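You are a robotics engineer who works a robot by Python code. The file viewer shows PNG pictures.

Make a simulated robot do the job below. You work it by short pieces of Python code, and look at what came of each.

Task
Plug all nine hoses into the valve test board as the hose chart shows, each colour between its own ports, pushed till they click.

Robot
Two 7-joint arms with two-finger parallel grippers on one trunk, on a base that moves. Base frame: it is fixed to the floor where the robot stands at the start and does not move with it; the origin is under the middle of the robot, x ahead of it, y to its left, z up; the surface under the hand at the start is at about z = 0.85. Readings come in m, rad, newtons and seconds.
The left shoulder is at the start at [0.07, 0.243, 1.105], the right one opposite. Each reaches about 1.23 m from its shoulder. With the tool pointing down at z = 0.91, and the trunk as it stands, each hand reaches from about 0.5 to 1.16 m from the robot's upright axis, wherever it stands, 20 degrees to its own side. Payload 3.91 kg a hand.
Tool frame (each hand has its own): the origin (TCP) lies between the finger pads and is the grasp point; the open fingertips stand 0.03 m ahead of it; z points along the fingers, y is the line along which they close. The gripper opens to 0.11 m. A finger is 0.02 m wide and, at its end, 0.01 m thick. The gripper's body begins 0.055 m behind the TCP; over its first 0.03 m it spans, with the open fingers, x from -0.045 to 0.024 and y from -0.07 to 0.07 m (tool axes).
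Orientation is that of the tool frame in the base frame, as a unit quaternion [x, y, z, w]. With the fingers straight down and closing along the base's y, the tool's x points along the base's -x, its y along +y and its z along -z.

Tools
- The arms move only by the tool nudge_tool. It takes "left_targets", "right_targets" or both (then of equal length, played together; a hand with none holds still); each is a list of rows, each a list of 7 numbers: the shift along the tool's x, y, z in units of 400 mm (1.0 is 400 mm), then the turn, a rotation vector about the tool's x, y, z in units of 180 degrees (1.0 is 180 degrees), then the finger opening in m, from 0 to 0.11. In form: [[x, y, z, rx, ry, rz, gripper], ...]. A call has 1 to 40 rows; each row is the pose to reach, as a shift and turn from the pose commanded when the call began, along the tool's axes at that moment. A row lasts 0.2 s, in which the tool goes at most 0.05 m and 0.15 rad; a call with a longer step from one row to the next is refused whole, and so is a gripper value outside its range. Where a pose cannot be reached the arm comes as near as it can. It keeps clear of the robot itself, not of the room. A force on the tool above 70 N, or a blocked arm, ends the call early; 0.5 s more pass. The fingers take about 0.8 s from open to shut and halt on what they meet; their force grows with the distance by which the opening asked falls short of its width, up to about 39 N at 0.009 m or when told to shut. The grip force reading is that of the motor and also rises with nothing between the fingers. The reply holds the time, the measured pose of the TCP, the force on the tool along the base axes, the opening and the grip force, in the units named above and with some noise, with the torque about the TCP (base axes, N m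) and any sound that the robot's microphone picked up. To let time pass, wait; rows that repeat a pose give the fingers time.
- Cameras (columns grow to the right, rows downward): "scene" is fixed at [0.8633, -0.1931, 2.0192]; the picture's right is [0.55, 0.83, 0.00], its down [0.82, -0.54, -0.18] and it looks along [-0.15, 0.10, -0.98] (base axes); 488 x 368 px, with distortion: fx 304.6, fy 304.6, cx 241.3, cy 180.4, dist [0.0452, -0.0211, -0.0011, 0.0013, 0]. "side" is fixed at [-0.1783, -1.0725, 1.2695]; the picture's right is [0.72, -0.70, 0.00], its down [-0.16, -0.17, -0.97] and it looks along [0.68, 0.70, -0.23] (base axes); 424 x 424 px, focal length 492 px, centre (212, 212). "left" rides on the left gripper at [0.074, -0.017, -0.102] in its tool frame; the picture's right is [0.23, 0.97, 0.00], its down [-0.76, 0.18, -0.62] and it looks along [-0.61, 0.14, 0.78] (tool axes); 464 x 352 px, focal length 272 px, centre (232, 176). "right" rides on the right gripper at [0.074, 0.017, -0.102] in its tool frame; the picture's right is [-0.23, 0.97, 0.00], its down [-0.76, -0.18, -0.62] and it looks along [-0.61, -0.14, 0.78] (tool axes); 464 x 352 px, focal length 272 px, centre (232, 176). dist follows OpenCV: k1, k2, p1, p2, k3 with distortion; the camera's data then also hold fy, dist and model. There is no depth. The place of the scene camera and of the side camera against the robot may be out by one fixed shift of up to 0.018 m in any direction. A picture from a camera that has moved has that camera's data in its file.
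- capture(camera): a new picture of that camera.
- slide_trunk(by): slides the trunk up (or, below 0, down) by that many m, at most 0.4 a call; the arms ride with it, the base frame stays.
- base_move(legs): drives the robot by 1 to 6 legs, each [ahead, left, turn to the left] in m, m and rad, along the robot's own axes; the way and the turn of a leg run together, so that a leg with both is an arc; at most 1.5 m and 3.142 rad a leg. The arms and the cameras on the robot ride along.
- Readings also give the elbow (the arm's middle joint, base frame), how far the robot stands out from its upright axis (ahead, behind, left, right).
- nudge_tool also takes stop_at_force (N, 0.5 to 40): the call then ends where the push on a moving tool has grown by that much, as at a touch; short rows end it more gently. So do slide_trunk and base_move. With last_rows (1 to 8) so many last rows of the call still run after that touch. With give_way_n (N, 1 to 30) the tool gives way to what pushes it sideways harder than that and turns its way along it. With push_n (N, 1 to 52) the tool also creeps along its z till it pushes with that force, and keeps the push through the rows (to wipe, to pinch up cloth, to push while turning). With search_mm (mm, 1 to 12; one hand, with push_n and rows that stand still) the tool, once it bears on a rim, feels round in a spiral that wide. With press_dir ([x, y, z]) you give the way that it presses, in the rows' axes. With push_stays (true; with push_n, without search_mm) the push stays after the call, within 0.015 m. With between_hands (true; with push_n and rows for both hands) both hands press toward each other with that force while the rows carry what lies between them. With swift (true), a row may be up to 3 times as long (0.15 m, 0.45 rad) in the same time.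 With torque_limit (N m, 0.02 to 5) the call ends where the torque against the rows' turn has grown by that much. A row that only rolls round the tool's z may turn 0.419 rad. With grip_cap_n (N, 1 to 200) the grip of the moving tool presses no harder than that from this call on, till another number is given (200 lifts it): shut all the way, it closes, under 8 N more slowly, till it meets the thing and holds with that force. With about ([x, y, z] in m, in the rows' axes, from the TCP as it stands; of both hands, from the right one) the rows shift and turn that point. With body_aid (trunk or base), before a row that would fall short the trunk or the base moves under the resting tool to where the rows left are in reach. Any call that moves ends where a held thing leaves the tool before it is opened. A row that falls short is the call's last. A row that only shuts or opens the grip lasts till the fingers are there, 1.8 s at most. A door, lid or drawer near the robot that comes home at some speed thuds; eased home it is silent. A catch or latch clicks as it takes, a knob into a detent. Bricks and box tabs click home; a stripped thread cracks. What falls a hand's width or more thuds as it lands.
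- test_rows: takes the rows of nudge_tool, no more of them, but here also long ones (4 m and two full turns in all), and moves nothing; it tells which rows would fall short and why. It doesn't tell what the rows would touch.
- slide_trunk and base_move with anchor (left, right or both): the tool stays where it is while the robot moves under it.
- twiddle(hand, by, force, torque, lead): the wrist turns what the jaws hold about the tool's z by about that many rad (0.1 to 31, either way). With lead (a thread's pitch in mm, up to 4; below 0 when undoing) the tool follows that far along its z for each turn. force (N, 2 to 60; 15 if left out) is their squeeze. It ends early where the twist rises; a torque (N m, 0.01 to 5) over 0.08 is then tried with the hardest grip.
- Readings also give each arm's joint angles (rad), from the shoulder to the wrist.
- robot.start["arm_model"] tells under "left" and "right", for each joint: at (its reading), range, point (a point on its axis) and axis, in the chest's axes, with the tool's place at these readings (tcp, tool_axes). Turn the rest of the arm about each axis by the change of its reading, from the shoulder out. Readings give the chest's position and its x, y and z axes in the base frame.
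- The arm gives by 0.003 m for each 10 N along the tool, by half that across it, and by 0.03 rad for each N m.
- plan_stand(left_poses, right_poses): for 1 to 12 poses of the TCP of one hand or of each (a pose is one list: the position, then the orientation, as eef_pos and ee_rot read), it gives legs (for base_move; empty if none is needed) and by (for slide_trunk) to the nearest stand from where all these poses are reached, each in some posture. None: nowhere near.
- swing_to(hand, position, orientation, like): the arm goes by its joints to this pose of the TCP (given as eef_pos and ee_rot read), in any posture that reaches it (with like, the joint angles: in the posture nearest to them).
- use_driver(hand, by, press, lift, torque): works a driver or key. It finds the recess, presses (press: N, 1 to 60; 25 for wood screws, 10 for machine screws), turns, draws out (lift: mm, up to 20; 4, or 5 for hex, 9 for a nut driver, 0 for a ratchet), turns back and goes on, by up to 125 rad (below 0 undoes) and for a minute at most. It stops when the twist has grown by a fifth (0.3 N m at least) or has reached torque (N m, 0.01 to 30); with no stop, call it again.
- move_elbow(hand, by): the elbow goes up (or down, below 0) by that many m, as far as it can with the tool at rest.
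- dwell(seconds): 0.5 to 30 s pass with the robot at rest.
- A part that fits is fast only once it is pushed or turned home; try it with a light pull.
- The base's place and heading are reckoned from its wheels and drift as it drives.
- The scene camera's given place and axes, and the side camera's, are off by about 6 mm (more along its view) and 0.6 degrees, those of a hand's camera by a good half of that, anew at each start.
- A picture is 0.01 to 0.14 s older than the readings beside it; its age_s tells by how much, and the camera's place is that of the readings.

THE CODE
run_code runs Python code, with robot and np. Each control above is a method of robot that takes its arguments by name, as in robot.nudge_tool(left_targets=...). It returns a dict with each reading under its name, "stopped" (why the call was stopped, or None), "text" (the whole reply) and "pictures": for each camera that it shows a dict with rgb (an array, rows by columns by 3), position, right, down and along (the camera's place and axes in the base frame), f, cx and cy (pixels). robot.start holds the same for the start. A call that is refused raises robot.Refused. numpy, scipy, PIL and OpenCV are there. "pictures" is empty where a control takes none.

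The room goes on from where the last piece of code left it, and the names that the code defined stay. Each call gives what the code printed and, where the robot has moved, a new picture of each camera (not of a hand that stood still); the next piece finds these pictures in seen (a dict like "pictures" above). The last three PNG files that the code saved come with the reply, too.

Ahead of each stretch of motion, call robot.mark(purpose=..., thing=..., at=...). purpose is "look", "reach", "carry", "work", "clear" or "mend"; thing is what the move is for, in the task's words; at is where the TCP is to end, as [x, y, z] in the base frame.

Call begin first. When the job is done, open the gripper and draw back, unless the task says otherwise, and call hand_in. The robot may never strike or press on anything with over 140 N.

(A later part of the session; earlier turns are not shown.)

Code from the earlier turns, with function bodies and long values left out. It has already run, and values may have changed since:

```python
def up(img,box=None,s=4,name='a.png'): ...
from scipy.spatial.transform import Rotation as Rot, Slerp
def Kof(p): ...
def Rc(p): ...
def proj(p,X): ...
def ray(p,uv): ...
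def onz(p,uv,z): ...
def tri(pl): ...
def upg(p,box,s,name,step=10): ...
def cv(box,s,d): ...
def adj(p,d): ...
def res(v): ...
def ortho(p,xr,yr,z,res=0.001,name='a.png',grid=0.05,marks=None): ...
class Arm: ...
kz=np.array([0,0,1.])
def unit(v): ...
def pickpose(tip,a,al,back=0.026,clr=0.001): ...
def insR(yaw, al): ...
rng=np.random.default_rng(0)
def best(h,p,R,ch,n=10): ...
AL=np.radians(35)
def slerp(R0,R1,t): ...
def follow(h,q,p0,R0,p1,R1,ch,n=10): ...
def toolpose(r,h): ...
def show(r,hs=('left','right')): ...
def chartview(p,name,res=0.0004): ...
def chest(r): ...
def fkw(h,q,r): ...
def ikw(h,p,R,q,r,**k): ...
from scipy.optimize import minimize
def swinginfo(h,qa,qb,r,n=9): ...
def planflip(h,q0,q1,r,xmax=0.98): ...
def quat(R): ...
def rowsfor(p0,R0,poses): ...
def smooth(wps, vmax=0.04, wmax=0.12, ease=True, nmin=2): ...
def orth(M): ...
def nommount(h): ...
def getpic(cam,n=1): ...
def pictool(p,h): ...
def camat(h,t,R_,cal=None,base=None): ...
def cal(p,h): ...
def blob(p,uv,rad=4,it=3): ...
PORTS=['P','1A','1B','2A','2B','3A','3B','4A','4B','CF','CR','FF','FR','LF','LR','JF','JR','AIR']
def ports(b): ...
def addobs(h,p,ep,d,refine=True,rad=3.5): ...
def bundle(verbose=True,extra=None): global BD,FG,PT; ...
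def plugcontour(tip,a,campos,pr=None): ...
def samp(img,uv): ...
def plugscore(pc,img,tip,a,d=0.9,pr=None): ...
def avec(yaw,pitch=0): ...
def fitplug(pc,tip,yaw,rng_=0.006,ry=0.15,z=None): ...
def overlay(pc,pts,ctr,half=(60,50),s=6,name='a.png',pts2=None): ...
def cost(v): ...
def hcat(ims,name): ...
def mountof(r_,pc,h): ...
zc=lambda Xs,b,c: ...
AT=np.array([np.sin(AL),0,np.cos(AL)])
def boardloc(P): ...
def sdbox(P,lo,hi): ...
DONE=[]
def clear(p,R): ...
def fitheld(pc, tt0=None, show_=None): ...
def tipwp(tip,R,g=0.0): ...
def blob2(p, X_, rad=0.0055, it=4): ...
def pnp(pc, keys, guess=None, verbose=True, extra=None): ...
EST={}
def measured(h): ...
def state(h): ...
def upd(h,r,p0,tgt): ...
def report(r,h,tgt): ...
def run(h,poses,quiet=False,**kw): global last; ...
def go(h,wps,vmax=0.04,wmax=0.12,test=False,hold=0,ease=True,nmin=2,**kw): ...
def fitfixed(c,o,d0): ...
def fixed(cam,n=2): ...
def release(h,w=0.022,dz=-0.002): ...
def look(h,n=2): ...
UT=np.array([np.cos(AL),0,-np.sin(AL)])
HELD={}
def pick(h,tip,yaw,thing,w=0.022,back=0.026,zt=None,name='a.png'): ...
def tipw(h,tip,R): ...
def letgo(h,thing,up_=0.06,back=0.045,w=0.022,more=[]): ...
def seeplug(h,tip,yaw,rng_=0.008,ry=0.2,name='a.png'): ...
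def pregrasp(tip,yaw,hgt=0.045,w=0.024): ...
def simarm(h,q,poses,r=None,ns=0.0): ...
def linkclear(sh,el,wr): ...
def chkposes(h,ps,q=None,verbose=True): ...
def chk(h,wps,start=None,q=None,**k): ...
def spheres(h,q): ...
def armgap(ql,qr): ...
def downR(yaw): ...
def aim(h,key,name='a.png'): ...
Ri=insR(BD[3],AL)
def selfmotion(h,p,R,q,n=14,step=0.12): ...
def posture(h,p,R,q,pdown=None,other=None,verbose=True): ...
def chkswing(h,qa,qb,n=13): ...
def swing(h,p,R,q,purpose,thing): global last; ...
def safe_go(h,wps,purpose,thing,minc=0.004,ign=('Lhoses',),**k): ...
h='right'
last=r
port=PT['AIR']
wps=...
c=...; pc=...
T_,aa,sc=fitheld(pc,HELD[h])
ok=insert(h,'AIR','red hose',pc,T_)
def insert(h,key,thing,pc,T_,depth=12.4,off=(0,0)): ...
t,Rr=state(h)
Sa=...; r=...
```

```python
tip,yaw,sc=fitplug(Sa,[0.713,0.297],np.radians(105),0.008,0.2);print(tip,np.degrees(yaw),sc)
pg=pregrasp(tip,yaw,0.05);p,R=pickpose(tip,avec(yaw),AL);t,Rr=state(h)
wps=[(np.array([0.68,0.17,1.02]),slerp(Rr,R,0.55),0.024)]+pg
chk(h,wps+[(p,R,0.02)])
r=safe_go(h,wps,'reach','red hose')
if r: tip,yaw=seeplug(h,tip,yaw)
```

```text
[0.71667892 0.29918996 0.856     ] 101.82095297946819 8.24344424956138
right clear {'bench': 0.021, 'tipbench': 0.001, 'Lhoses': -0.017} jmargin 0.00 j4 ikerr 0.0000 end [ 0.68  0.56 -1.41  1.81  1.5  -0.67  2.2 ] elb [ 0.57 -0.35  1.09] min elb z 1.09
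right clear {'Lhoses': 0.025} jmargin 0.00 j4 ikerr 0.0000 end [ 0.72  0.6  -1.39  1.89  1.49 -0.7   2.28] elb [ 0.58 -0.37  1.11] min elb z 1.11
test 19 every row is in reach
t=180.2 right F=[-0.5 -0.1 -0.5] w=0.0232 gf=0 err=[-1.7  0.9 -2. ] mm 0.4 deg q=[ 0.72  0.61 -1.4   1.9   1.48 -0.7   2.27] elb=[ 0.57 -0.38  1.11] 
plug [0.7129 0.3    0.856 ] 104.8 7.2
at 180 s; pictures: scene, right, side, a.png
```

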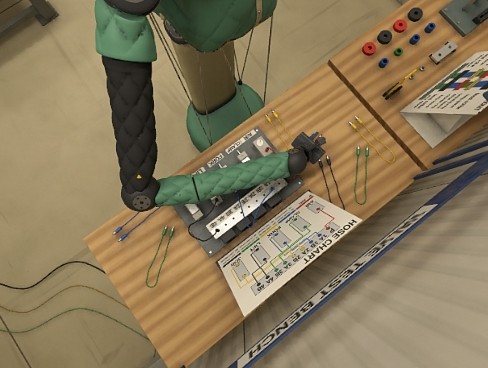

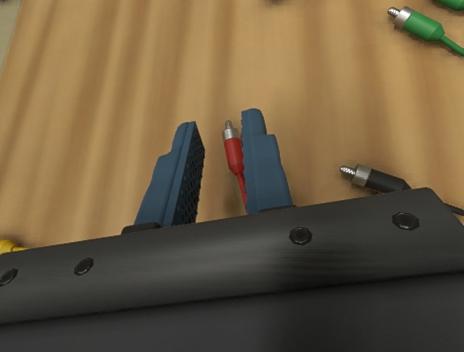

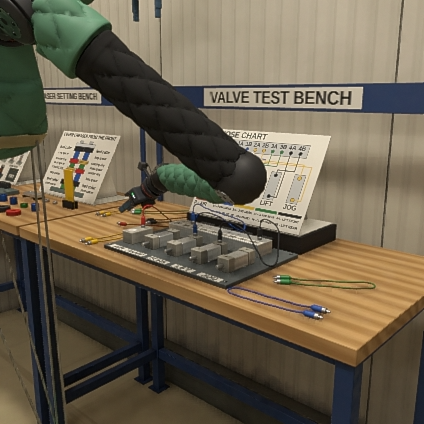

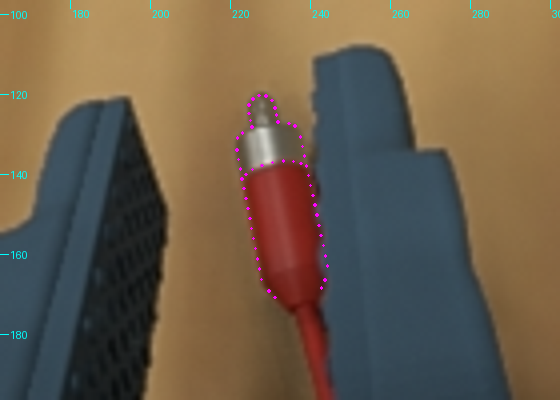

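```python
ok=pick(h,tip,yaw,'red hose',name=None);print(ok)
if ok:
    t,Rr=state(h);port=PT['P']
    wps=[(t+[0.003,-0.003,0.055],Rr,0),tipw(h,[0.745,0.20,0.96],slerp(Rr,Ri,0.55)),tipw(h,port+[-0.005,0.04,0.05],Ri),tipw(h,port+[0,0,0.014],Ri)]
    r=safe_go(h,wps,'carry','red hose',minc=-0.002,vmax=0.03,wmax=0.11)
    if r: pc,T_=aim(h,'P')
```

```text
t=184.0 right F=[ 0.   0.2 -0.2] w=0.0222 gf=0 err=[0.6 1.9 5.5] mm 0.2 deg q=[ 0.7   0.56 -1.42  1.8   1.55 -0.7   2.13] elb=[ 0.57 -0.35  1.09] ["stopped in row 16 (right hand): the force on the tool changed by as much as was asked; the commanded pose now lies on the row's line, as far along as the tool got"]
  touch at 0.9 mm
t=185.3 right F=[-0.5  0.1 -0.1] w=0.0112 gf=39 err=[-0.6 -0.1 -0.3] mm 0.2 deg q=[ 0.7   0.56 -1.42  1.8   1.55 -0.71  2.13] elb=[ 0.57 -0.35  1.09] 
  held [ 9.6 -0.2 46.8] s=43.9 [ 0.574 -0.002  0.819] 7.0
True
right clear {'bench': 0.021, 'tipbench': 0.001, 'Lhoses': 0.003} jmargin 0.25 j4 ikerr 0.0000 end [ 1.23  0.75 -2.    2.23  0.3  -1.31  1.79] elb [ 0.66 -0.43  1.3 ] min elb z 1.10
test 21 every row is in reach
t=190.5 right F=[-0.1 -0.1 -0.7] w=0.0112 gf=38 err=[ 0.5 -0.9 -0.7] mm 0.2 deg q=[ 1.21  0.75 -1.99  2.23  0.28 -1.32  1.78] elb=[ 0.65 -0.44  1.29] 
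seen ['1B', '2A'] res 0.03 shift [1.  0.7 1. ] held d [-0.3 -0.  -0.4] [ 0.574 -0.002  0.819] 4.1 tip-port [ 1.4  0.2 14.4]
at 190 s; pictures: scene, right, side, a.png
```

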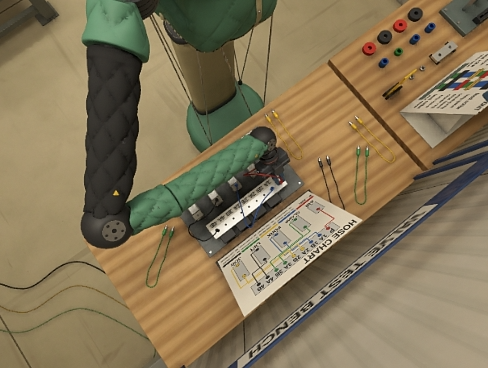

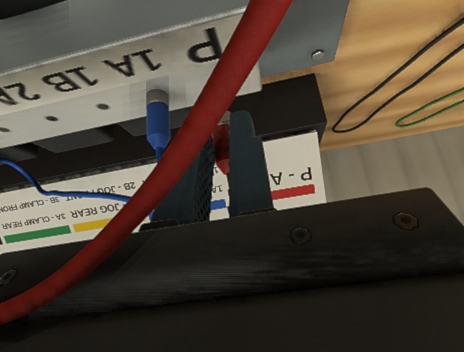

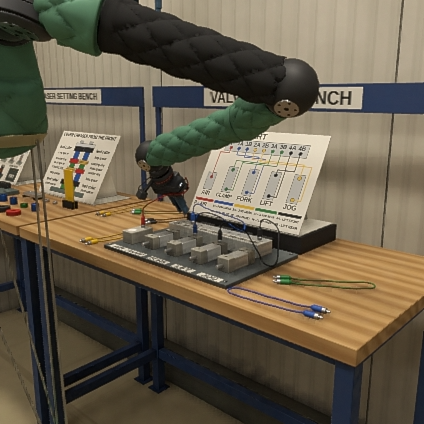

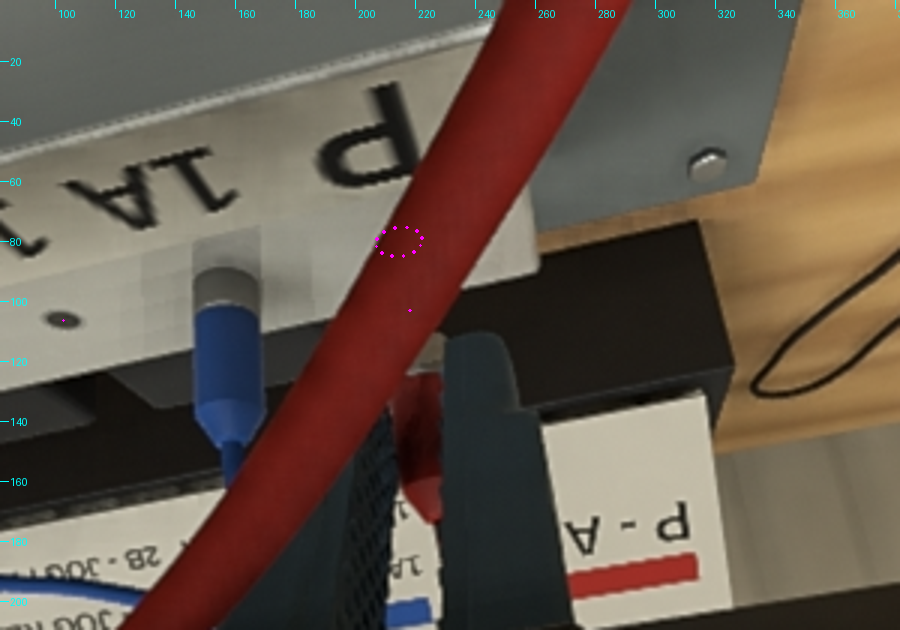

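```python
ok=insert(h,'P','red hose',pc,HELD[h])
if ok:
    r=letgo(h,'red hose',0.07)
    Sa=fixed('scene',2);Da=fixed('side',2);hcat([ortho(Sa,(0.50,1.05),(-0.25,0.50),0.856,0.0009,None),upg(Da,(90,160,240,270),5,None,20)],'a.png')
```

```text
t=193.7 right F=[-1.2 -1.9  9.1] w=0.0112 gf=39 err=[-0.6 -1.5  2.7] mm 0.3 deg q=[ 1.2   0.74 -2.01  2.2   0.26 -1.31  1.79] elb=[ 0.65 -0.43  1.28] ['heard: snap']
t=194.6 right F=[ 0.6  1.  -9.4] w=0.0112 gf=38 err=[-0.1 -1.6 -2.7] mm 0.3 deg q=[ 1.2   0.74 -2.    2.2   0.27 -1.3   1.78] elb=[ 0.65 -0.43  1.28] 
holds
t=197.0 right F=[-0.2  0.5 -0.1] w=0.0220 gf=0 err=[-3.3  1.   0.1] mm 0.2 deg q=[ 1.31  0.79 -1.96  2.39  0.39 -1.43  1.77] elb=[ 0.65 -0.46  1.34]
at 197 s; pictures: scene, right, side, a.png
```

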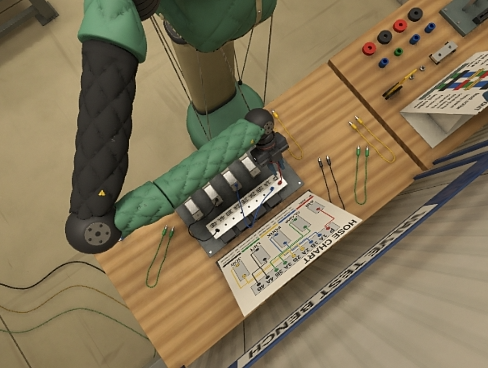

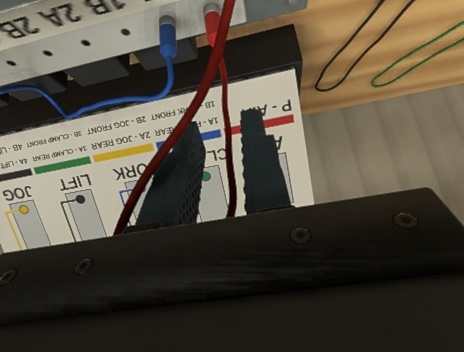

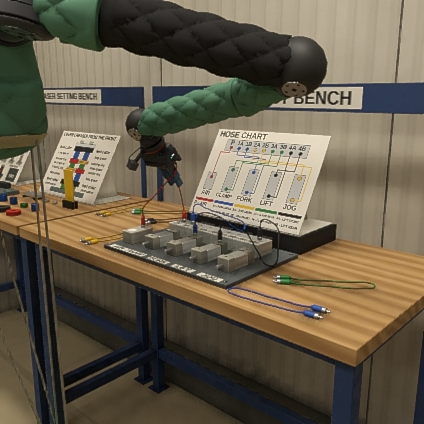

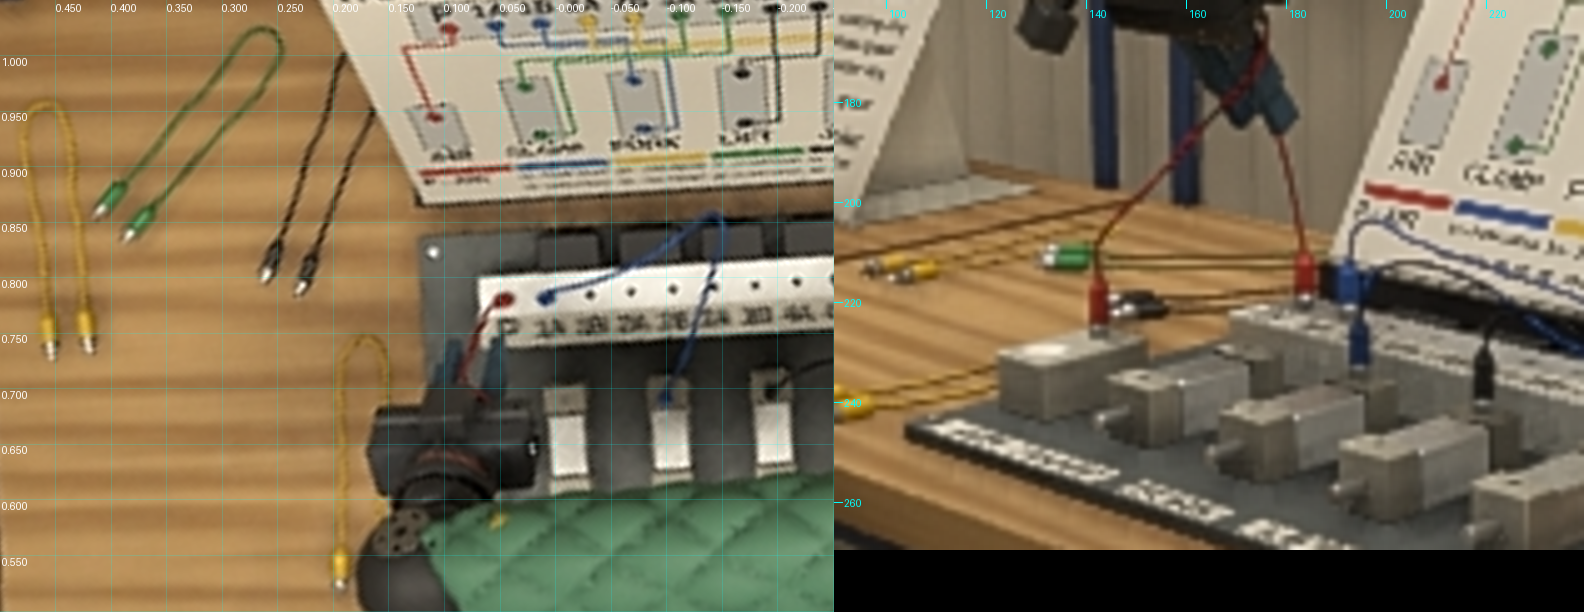

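```python
Da=fixed('side',4);Sa=fixed('scene',4);hcat([upg(Da,(130,135,200,230),9,None,10),upg(Sa,(250,120,300,195),11,None,10)],'a.png');print(state(h)[0])
```

```text
[0.73743714 0.03331123 1.04149129]
at 197 s; pictures: a.png
```

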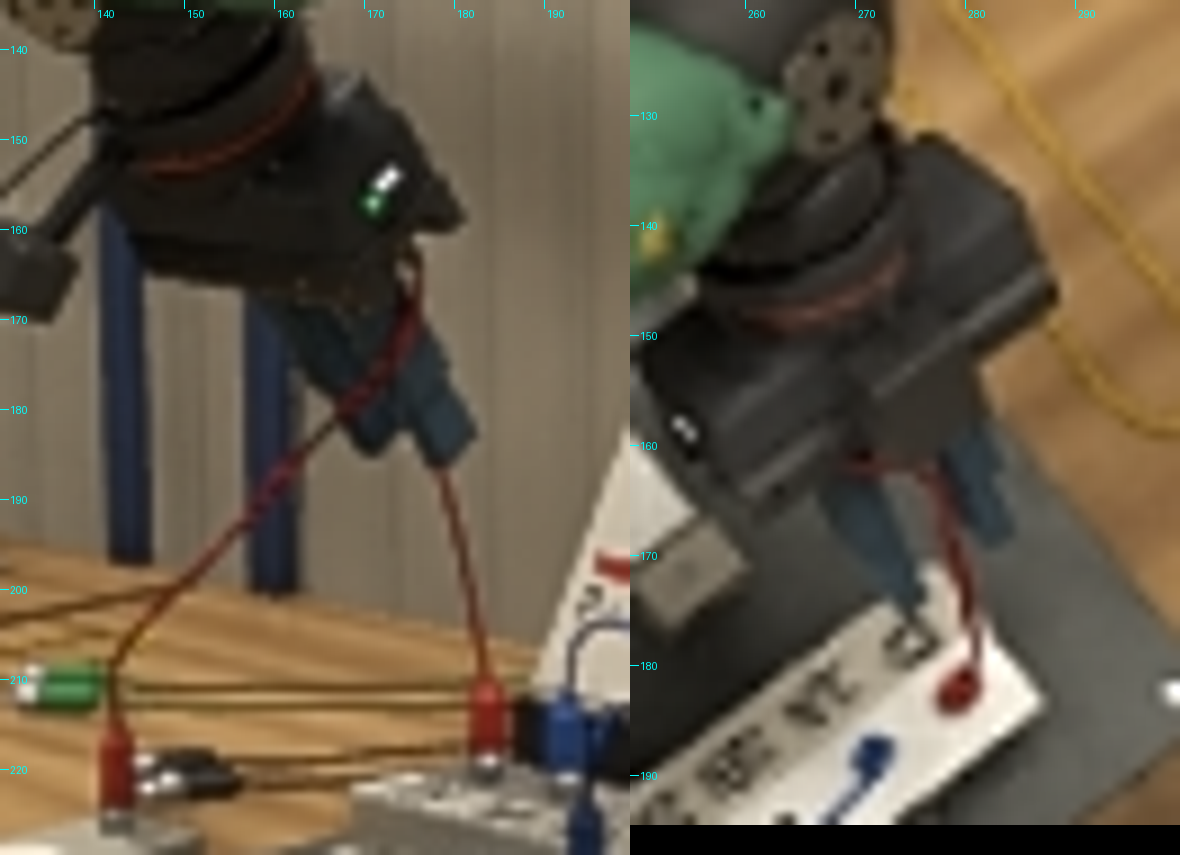

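```python
t,Rr=state(h);Rv=downR(np.pi+BD[3]);Rp=pickpose([0.515,0.161],avec(np.pi),AL)[1]
wps=[(np.array([0.70,0.04,1.04]),Rv,0.024),(np.array([0.665,0.05,1.07]),slerp(Rv,Rp,0.4),0.024),(np.array([0.63,0.07,1.12]),slerp(Rv,Rp,0.75),0.024)]
r=safe_go(h,wps,'clear','red hose',vmax=0.02,wmax=0.09)
Sa=fixed('scene',1);Da=fixed('side',1);hcat([ortho(Sa,(0.50,0.90),(-0.25,0.30),0.88,0.0008,None),upg(Da,(80,140,240,270),4.5,None,20)],'a.png')
```

```text
right clear {} jmargin 0.13 j4 ikerr 0.0000 end [ 1.38  0.71 -1.77  2.19  1.98 -1.48  1.41] elb [ 0.69 -0.42  1.36] min elb z 1.34
test 13 every row is in reach
t=200.6 right F=[-0.2 -0.1  0. ] w=0.0234 gf=0 err=[ 1.2 -1.1  1. ] mm 0.3 deg q=[ 1.37  0.71 -1.76  2.2   1.97 -1.48  1.42] elb=[ 0.69 -0.42  1.36] ['heard: pop']
at 201 s; pictures: scene, right, side, a.png
```

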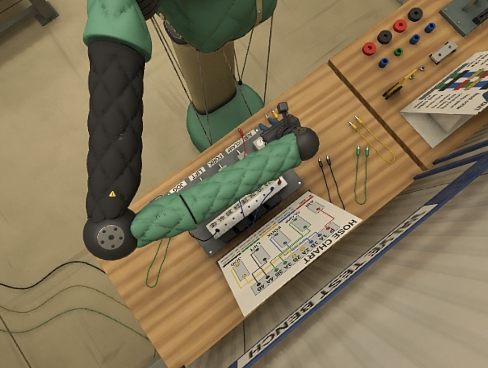

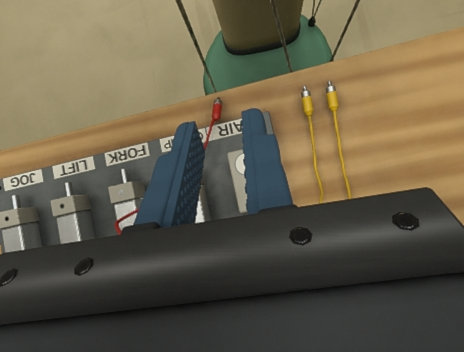

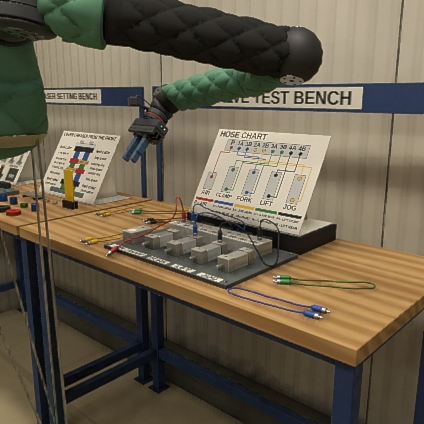

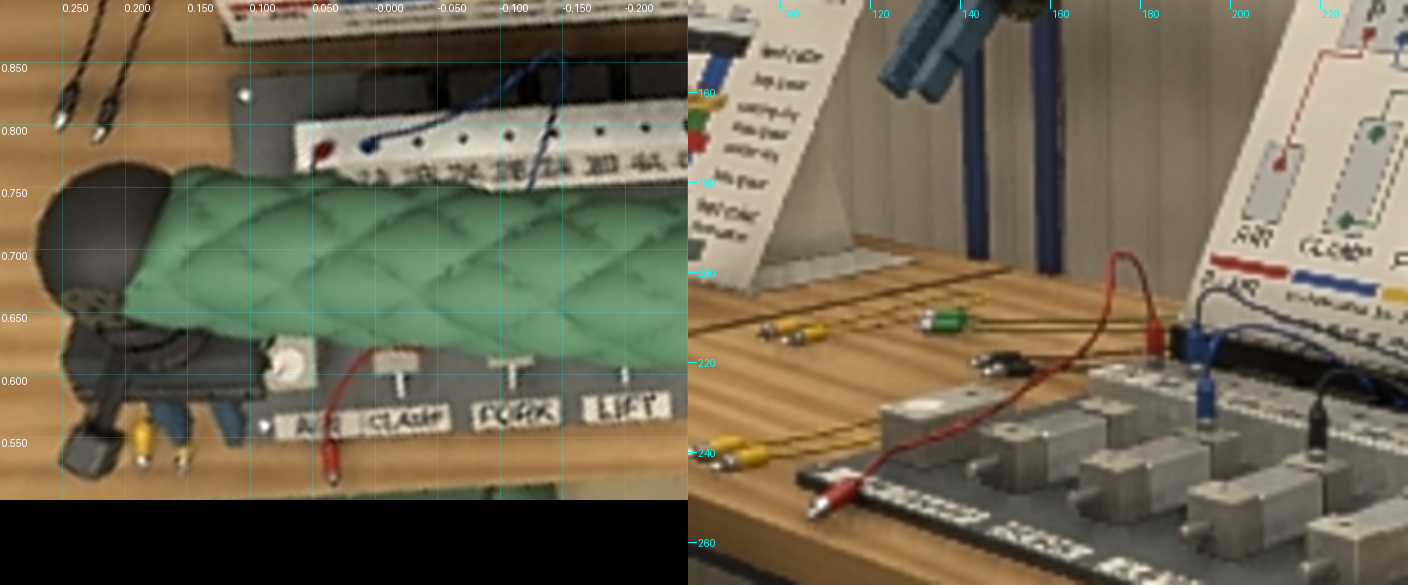

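```python
DONE.remove('AIR')
pc=look(h,3);Da=fixed('side',4);Sa=fixed('scene',4)
hcat([upg(pc,(190,80,250,160),9,None,10),upg(Da,(95,225,145,265),13,None,10),upg(Sa,(228,118,268,158),12,None,10)],'a.png')
```

```text
at 202 s; pictures: a.png
```

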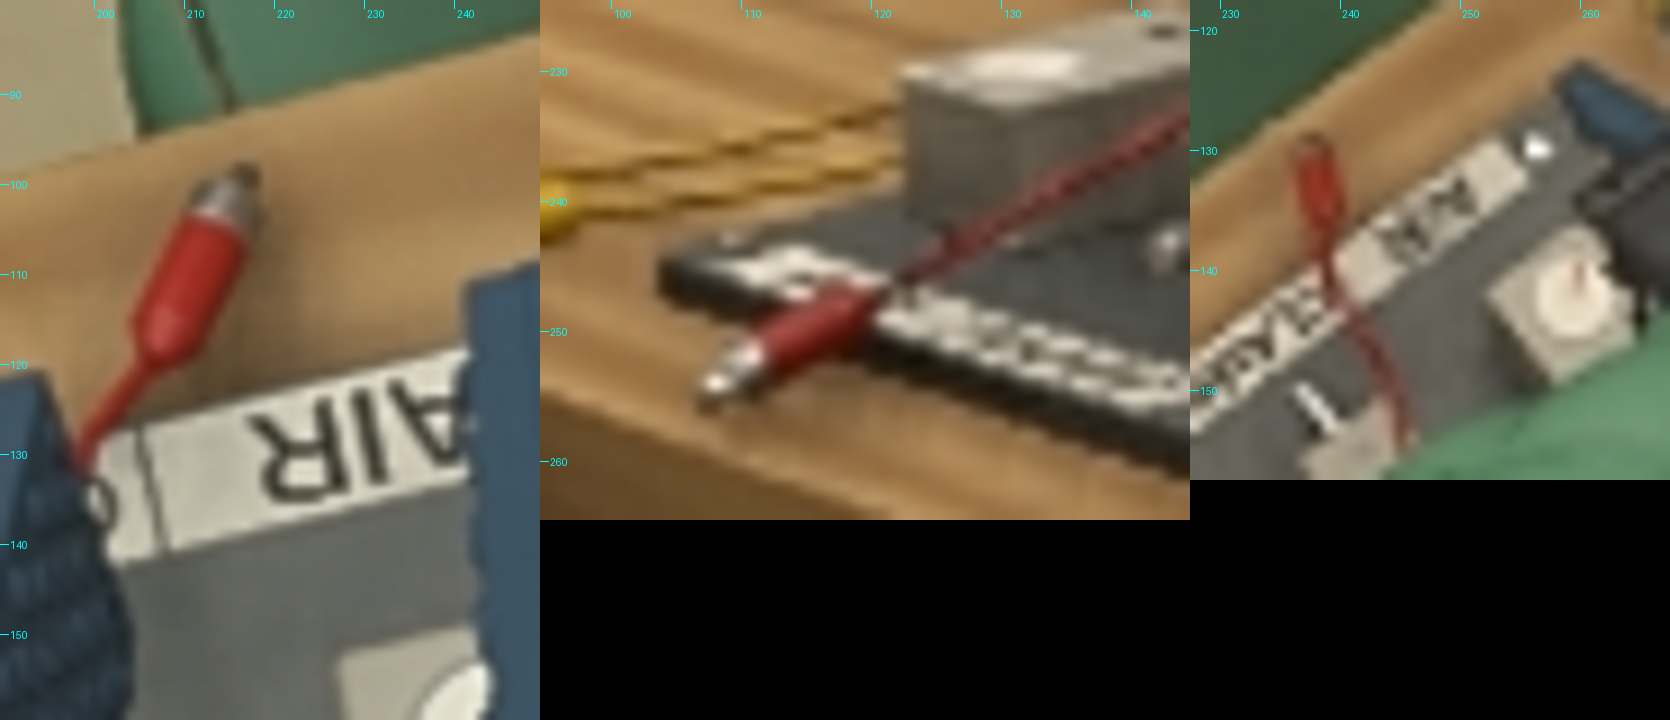

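```python
a_,e1=tri([(pc,(216.5,99.2)),(Da,(107.8,254.8))]);b_,e2=tri([(pc,(206.5,120.5)),(Da,(120.8,246.8)),(Sa,(238.8,138.5))]);print(a_,e1,b_,e2,np.linalg.norm(a_-b_))
d=unit(a_-b_);print(np.degrees(np.arctan2(d[1],d[0])),np.degrees(np.arcsin(d[2])))
def fit3d(pcs,tip,yaw,pitch,zprior=None):
    imgs=[c['rgb'].astype(float) for c in pcs]
    mk=lambda v:(tip+v[:3]*1e-3,avec(yaw+0.04*v[3],pitch+0.04*v[4]))
    def cost(v):
        t_,a=mk(v);c=-sum(plugscore(c,im,t_,a) for c,im in zip(pcs,imgs))
        if zprior is not None: c+=((t_[2]-zprior)/0.002)**2
        return c
    bs=None
    for k in range(6):
        v0=rng.normal(0,1,5)*(k>0);s=minimize(cost,v0,method='Nelder-Mead',options=dict(initial_simplex=np.vstack([v0,v0+1.0*np.eye(5)]),xatol=0.03,fatol=1e-3))
        if bs is None or s.fun<bs.fun: bs=s
    v=bs.x;return tip+v[:3]*1e-3,yaw+0.04*v[3],pitch+0.04*v[4],-bs.fun
tp_,yw_,pt_,sc=fit3d([pc,Da],a_+0.0025*d,np.arctan2(d[1],d[0]),np.arcsin(d[2]));print(tp_,np.degrees([yw_,pt_]),sc)
hcat([overlay(c,plugcontour(tp_,avec(yw_,pt_),c['position'])[0],proj(c,tp_-0.02*avec(yw_,pt_)),(22,20),10,None) for c in(pc,Da,Sa)],'a.png')
def pickpose3(tip,yaw,pitch,al=AL,back=0.026):
    a=avec(yaw,pitch);u=unit(kz-(kz@a)*a);z=np.cos(al)*a-np.sin(al)*u;x=np.sin(al)*a+np.cos(al)*u
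    c=tip-back*a-0.006*u;return c+0.01*x-0.03*z,np.array([x,np.cross(z,x),z]).T
p,R=pickpose3(tp_,yw_,pt_);print({k:round(float(v),3) for k,v in clear(p,R).items()})
```

```text
[0.50655567 0.03303923 0.85450177] [array([-0.12,  0.29]), array([-0.17, -0.02])] [0.54114468 0.01581719 0.8720543 ] [array([-0.71,  1.31]), array([0.98, 0.46]), array([ 0.15, -1.24])] 0.0424392482616652
153.53106860751302 -24.430675997296277
[0.50558268 0.03470207 0.85348603] [152.83715219 -24.67147563] 16.611598522697022
{'bench': 0.065, 'plate': 0.053, 'manifold': 0.126, 'air': 0.027, 'cyl': 0.023, 'chart': 0.237, 'banner': 0.429, 'wall': 0.45, 'plug4B': 0.254, 'plugLR': 0.162, 'plug1A': 0.146, 'plugFR': 0.101, 'plugP': 0.146}
at 202 s; pictures: a.png
```

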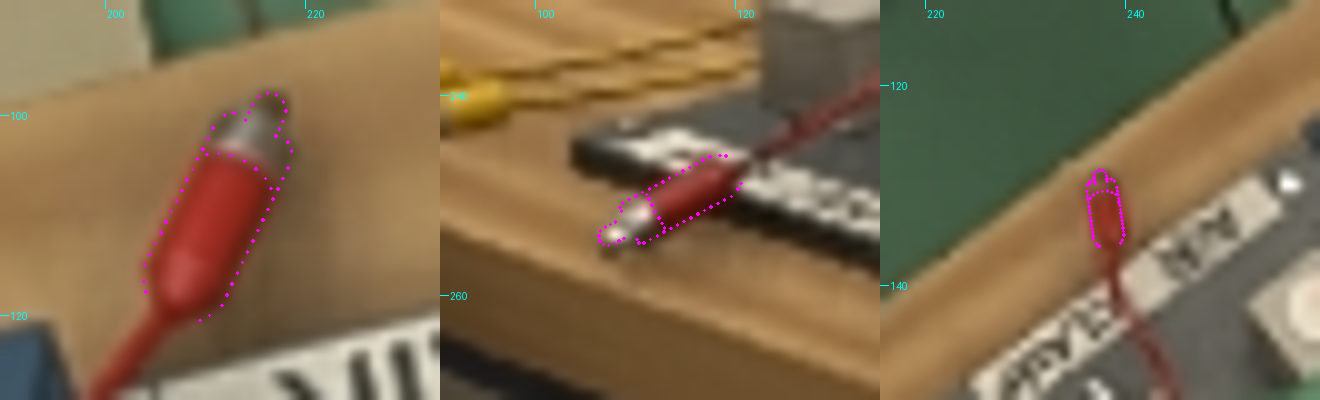

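```python
t,Rr=state(h)
wps=[(p-0.06*R[:,2]+0.06*kz,R,0.026),(p-0.02*R[:,2]+0.02*kz,R,0.026)]
r=safe_go(h,wps,'mend','red hose',vmax=0.03)
pc=look(h,3);Da=fixed('side',4)
tp_,yw_,pt_,sc=fit3d([pc,Da],tp_,yw_,pt_);print(tp_,np.degrees([yw_,pt_]),sc)
hcat([overlay(pc,plugcontour(tp_,avec(yw_,pt_),pc['position'])[0],proj(pc,tp_-0.02*avec(yw_,pt_)),(44,40),5,None),overlay(Da,plugcontour(tp_,avec(yw_,pt_),Da['position'])[0],proj(Da,tp_-0.02*avec(yw_,pt_))+[25,-15],(55,35),7,None)],'a.png')
```

```text
right clear {} jmargin 0.17 j4 ikerr 0.0000 end [ 1.11  0.89 -1.95  2.27  1.38 -1.06  1.81] elb [ 0.59 -0.49  1.28] min elb z 1.28
test 8 every row is in reach
t=203.8 right F=[ 0.6 -0.1 -0.9] w=0.0255 gf=0 err=[ 0.2  0.7 -1.3] mm 0.1 deg q=[ 1.11  0.88 -1.95  2.26  1.38 -1.06  1.81] elb=[ 0.59 -0.49  1.28] 
[0.50540621 0.03344979 0.85376995] [154.53013343 -35.46047549] 16.188199287582023
at 204 s; pictures: scene, right, side, a.png
```

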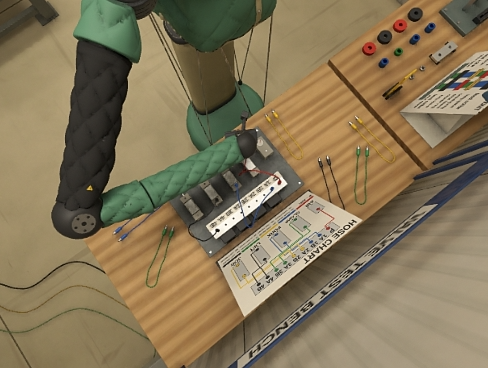

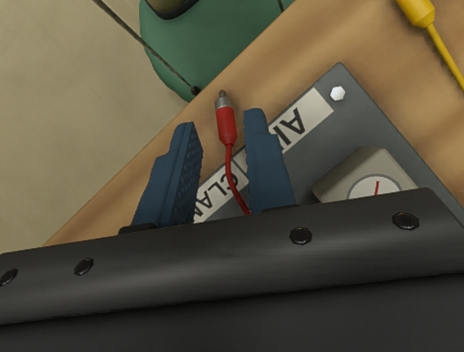

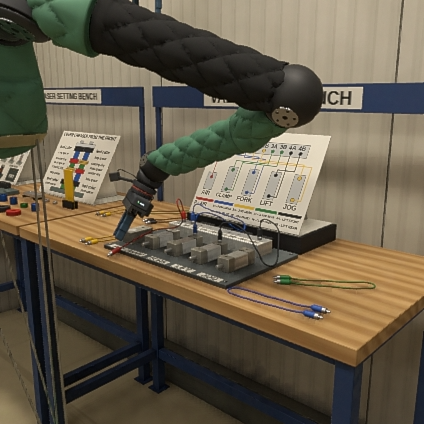

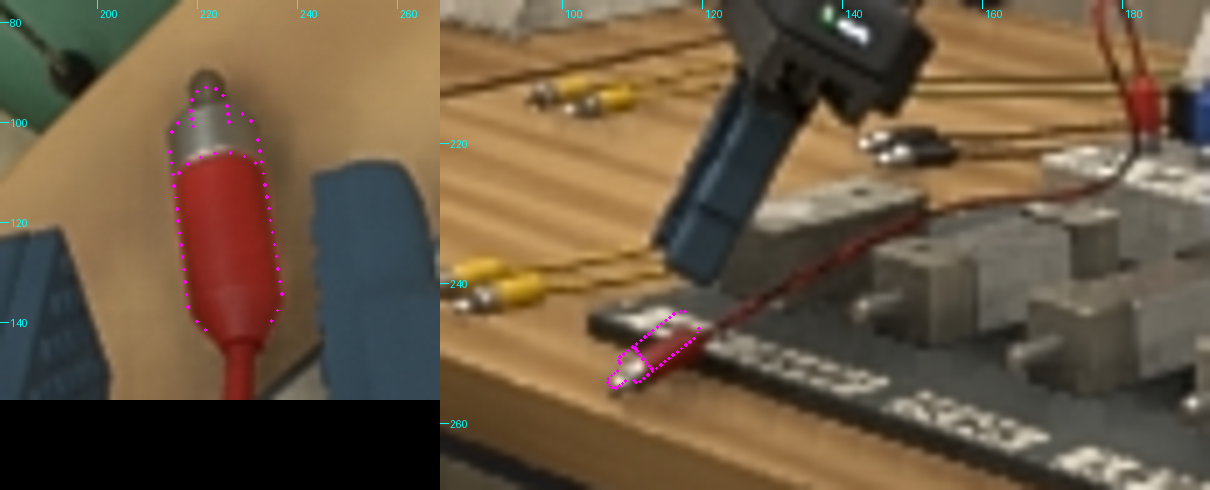

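```python
pt_=np.radians(-24.7);img=pc['rgb'].astype(float);t0=np.array([0.5056,0.0347,0.8535]);y0=np.radians(153)
f=lambda v:-plugscore(pc,img,t0+np.r_[v[:2],0]*1e-3,avec(y0+0.04*v[2],pt_))
g=min([(f([i,j,0]),i,j) for i in np.arange(-4,4.1,0.7) for j in np.arange(-4,4.1,0.7)]);v0=np.array([g[1],g[2],0]);s=minimize(f,v0,method='Nelder-Mead',options=dict(initial_simplex=np.vstack([v0,v0+0.5*np.eye(3)])))
tp_=t0+np.r_[s.x[:2],0]*1e-3;yw_=y0+0.04*s.x[2];print(tp_,np.degrees(yw_),s.fun)
overlay(pc,plugcontour(tp_,avec(yw_,pt_),pc['position'])[0],proj(pc,tp_-0.02*avec(yw_,pt_)),(44,40),5,'b.png')
p,R=pickpose3(tp_,yw_,pt_);p=p-0.0005*(R@UT)
robot.mark(purpose='mend',thing='red hose',at=p.round(3).tolist())
r=go(h,[(p,R,0.024)],vmax=0.005,stop_at_force=4)
if not r['stopped']:
    r=run(h,[(p,R,0.0)]*5)
    pc=look(h);T_,aa,sc=fitheld(pc,-0.0183*UT+0.0465*AT,'a.png');HELD[h]=T_;print(T_,T_@AT,aa,sc)
```

```text
[0.50304445 0.0348811  0.8535    ] 152.54901789942298 -7.521895365714113
t=206.2 right F=[-0.3  0.1  0. ] w=0.0241 gf=0 err=[ 1.2 -0.3  0.1] mm 0.4 deg q=[ 1.05  0.86 -1.96  2.22  1.33 -1.02  1.81] elb=[ 0.59 -0.48  1.26] 
t=207.3 right F=[0.8 0.2 0.8] w=0.0114 gf=40 err=[ 0.8 -0.5  0.2] mm 0.3 deg q=[ 1.05  0.86 -1.96  2.22  1.32 -1.03  1.82] elb=[ 0.59 -0.48  1.26] 
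[0.01099464 0.00021926 0.04760704] 0.04530367269083413 [ 5.73576431e-01 -1.33078960e-04  8.19152037e-01] 7.155324900761224
at 207 s; pictures: scene, right, side, b.png, a.png
```

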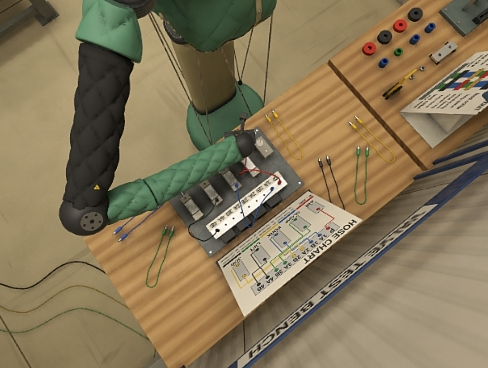

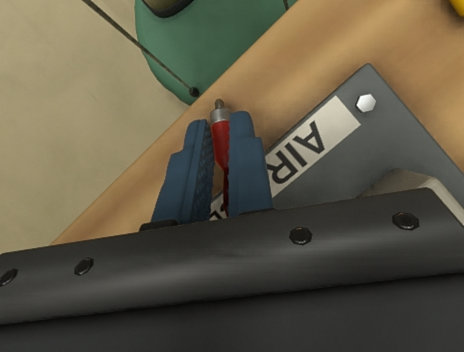

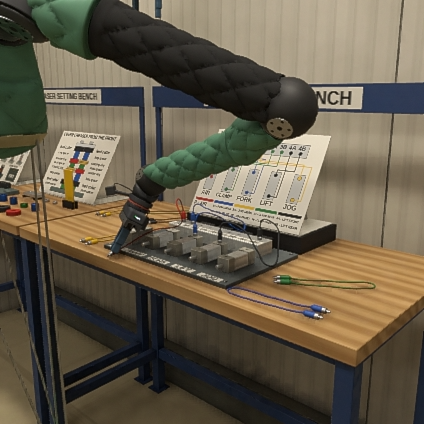

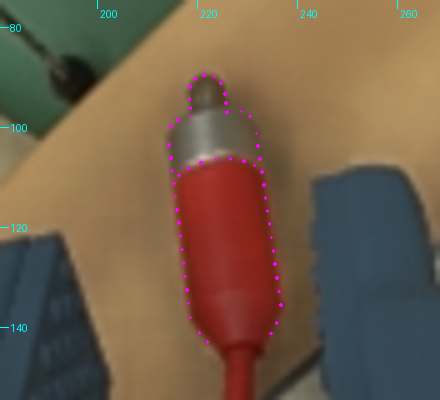

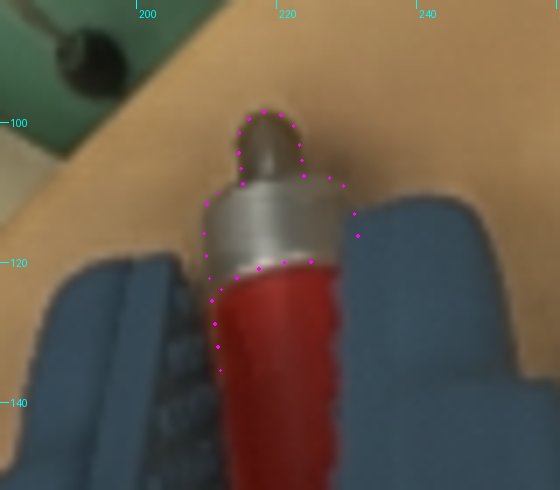

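```python
T_,aa,sc=fitheld(pc,-0.0193*UT+0.0455*AT);HELD[h]=T_
t,Rr=state(h);port=PT['AIR']
wps=[(t+[0.012,0,0.04],Rr,0),tipw(h,[0.60,0.06,0.935],slerp(Rr,Ri,0.55)),tipw(h,port+[-0.008,0,0.03],slerp(Rr,Ri,0.97)),tipw(h,port+[0,0,0.014],Ri)]
r=safe_go(h,wps,'mend','red hose',minc=-0.002,vmax=0.025,wmax=0.10)
if r: pc,T_=aim(h,'AIR');Da=fixed('side',1);upg(Da,(110,160,230,260),5,'b.png',20)
```

```text
right clear {'air': 0.027, 'cyl': 0.023, 'tipbench': 0.008} jmargin 0.08 j4 ikerr 0.0000 end [ 1.2   0.63 -2.16  2.4   0.18 -1.55  2.  ] elb [ 0.68 -0.38  1.27] min elb z 1.27
test 13 every row is in reach
t=210.9 right F=[-0.3  0.   0.6] w=0.0114 gf=39 err=[-0.3 -1.1  0.9] mm 0.3 deg q=[ 1.2   0.62 -2.16  2.4   0.16 -1.56  2.01] elb=[ 0.68 -0.39  1.27] 
seen ['1B', '2A', '2B', '3B', 'CF', 'CR', 'AIR'] res 0.10 shift [1.5 1.  0.4] held d [-0.3  0.1 -0.4] [0.574 0.003 0.819] 5.5 tip-port [ 1.3  0.2 15.1]
at 211 s; pictures: scene, right, side, a.png, b.png
```

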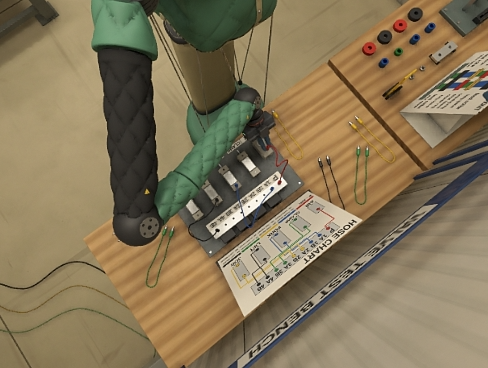

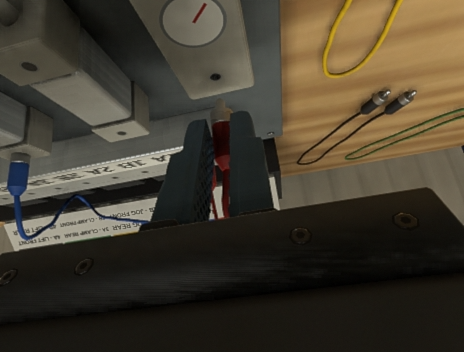

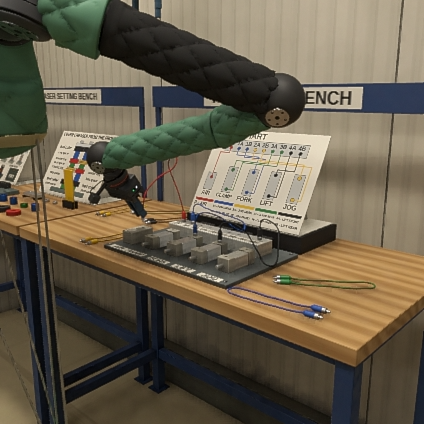

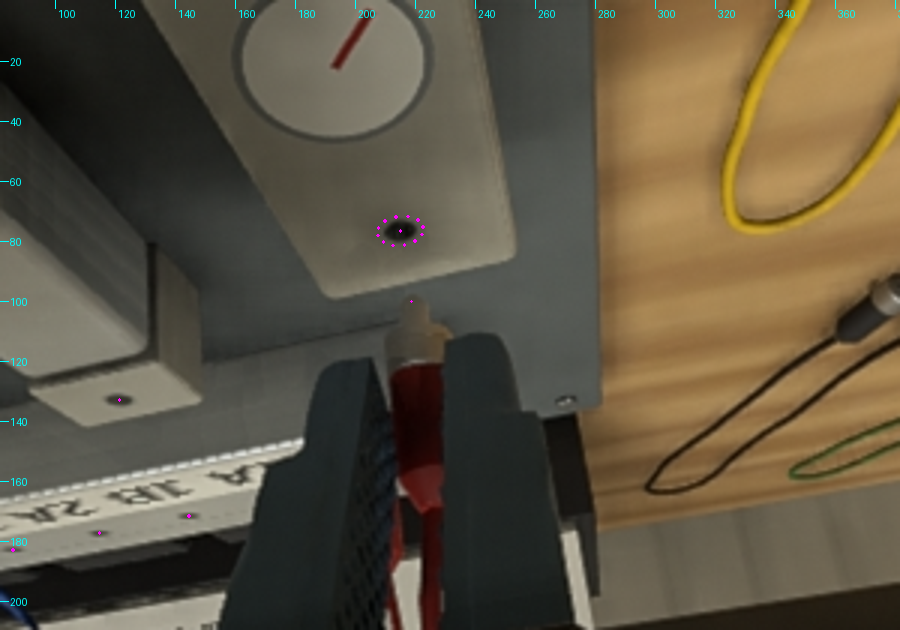

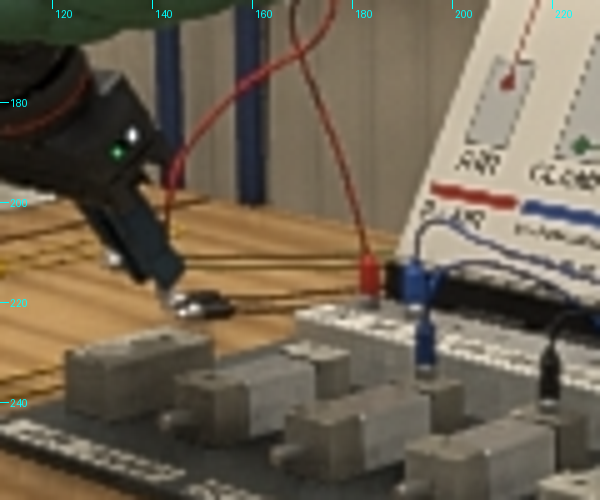

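```python
ok=insert(h,'AIR','red hose',pc,T_)
def letgo(h,thing,back=0.04,w=0.022):
    rel,t,Rr=release(h,w);e=(t-back*Rr[:,2],Rr,w)
    robot.mark(purpose='clear',thing=thing,at=e[0].round(3).tolist())
    return run(h,rel+smooth([rel[-1],e],vmax=0.02,ease=False))
def views(xr=(0.50,0.95),yr=(-0.40,0.30),box=(90,140,300,290),name='a.png',z=0.90):
    global Sa,Da
    Sa=fixed('scene',2);Da=fixed('side',2);hcat([ortho(Sa,xr,yr,z,0.001,None),upg(Da,box,min(4,800/(box[2]-box[0])),None,0)],name)
if ok: r=letgo(h,'red hose');views()
```

```text
t=214.2 right F=[-1.6 -1.4  8.7] w=0.0113 gf=39 err=[-1.6 -2.9  3.3] mm 0.5 deg q=[ 1.17  0.62 -2.18  2.36  0.13 -1.54  2.02] elb=[ 0.67 -0.38  1.26] ['heard: snap']
t=215.1 right F=[-0.8  1.1 -7.7] w=0.0113 gf=39 err=[-1.1 -2.8 -2. ] mm 0.2 deg q=[ 1.17  0.62 -2.17  2.36  0.14 -1.54  2.01] elb=[ 0.68 -0.39  1.26] 
holds
t=216.8 right F=[0.5 1.  0.5] w=0.0222 gf=0 err=[-0.3 -1.1  1.1] mm 0.3 deg q=[ 1.19  0.62 -2.17  2.44  0.16 -1.61  2.02] elb=[ 0.68 -0.38  1.27]
at 217 s; pictures: scene, right, side, a.png
```

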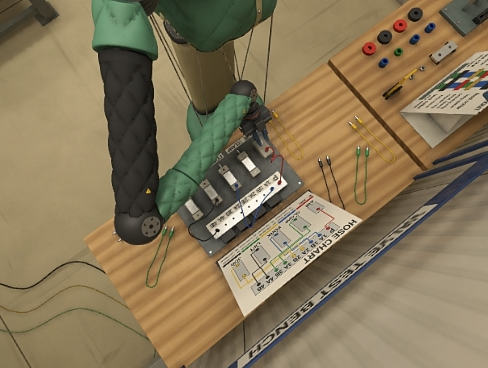

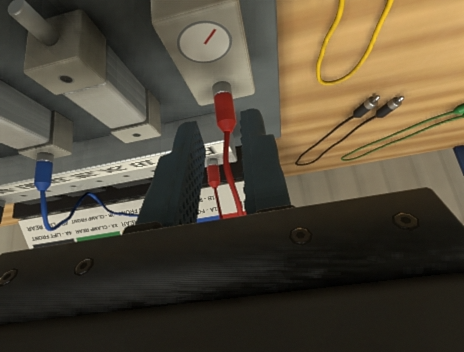

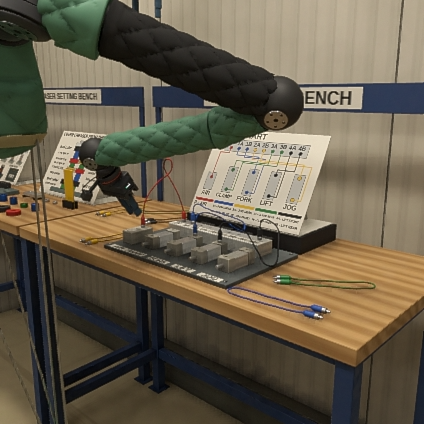

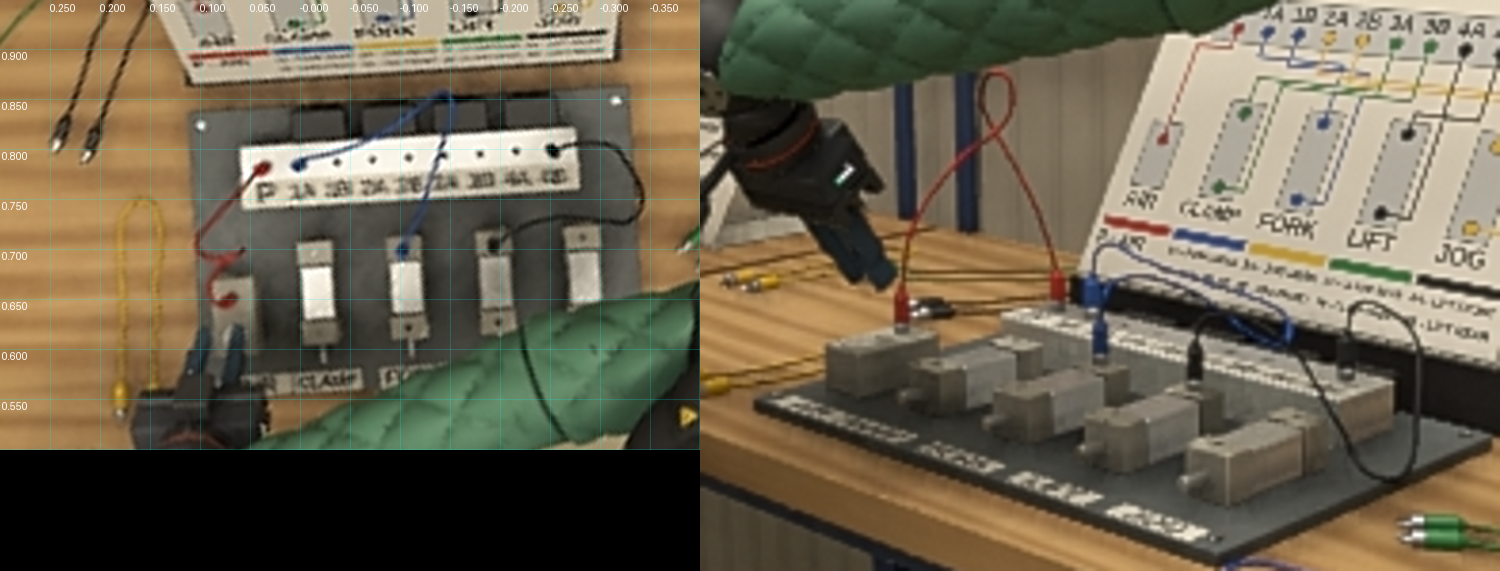

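```python
pcr=pnp(look('right',3),[k for k in PORTS if k not in DONE],verbose=False)
kL2=fitplug(pcr,[0.795,0.263],np.radians(160),0.009,0.15);kL1=fitplug(pcr,[0.784,0.232],np.radians(160),0.009,0.15);print(kL2,kL1)
print(fitplug(Sa,[0.795,0.263],np.radians(160),0.009,0.15))
h='right';t,Rr=state(h);Rv=downR(np.pi+BD[3])
wpR=[(np.array([0.60,0.03,0.995]),slerp(Rr,Rv,0.8),0.026),(np.array([0.60,-0.12,0.995]),Rv,0.026),(np.array([0.63,-0.27,1.04]),slerp(Rv,Ri,0.4),0.026),(np.array([0.715,-0.29,1.085]),Ri,0.026)]
chk(h,wpR);qR=chkposes.sim[-1][0]
tip,yaw=kL2[0],kL2[1];pg=pregrasp(tip,yaw,0.09);p,R=pickpose(tip,avec(yaw),AL)
q0=np.array(last['left_joint angles']);qN=posture('left',pg[1][0],R,np.array([1.21,0.59,-1.95,1.4,1.84,-1.8,0.51]),p)
chk('left',[(p,R,0.02)],start=pg[1],q=qN)
qm=planflip('left',q0,qN,last,0.98);print(qm.round(2))
lastR=last['right_joint angles'];last['right_joint angles']=qR.tolist();chkswing('left',q0,qm);chkswing('left',qm,qN);last['right_joint angles']=lastR
```

```text
(array([0.79947423, 0.26709603, 0.856     ]), np.float64(2.810154480856363), np.float64(9.244407810622159)) (array([0.7873335 , 0.23464918, 0.856     ]), np.float64(2.8069404906049353), np.float64(8.963932278514221))
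(array([0.79715986, 0.26382177, 0.856     ]), np.float64(2.7425037975727053), np.float64(10.185782643072027))
right clear {} jmargin 0.04 j4 ikerr 0.0000 end [ 1.6   1.59 -2.16  2.41  0.54 -0.86  1.15] elb [ 0.29 -0.63  1.44] min elb z 1.27
posture [ 1.46  0.32 -2.18  1.39  2.19 -1.7   0.59] margin 0.31 clear 0.024 elb [0.78 0.51 1.32]
left clear {'bench': 0.021, 'chart': 0.017, 'tipbench': 0.001, 'Lchart': 0.02} jmargin 0.32 j6 ikerr 0.0002 end [ 1.35  0.28 -2.21  1.27  2.14 -1.64  0.53] elb [0.78 0.51 1.32] min elb z 1.32
[ 1.44  1.06 -1.53  2.41  0.71 -0.25 -0.81]
swing off/xmax/sink/len [0.13 0.94 0.   0.41] {}
swing off/xmax/sink/len [ 0.07  0.97 -0.    0.47] {'chart': 0.017, 'Lchart': 0.019}
at 217 s; pictures: none, as the robot has not moved
```

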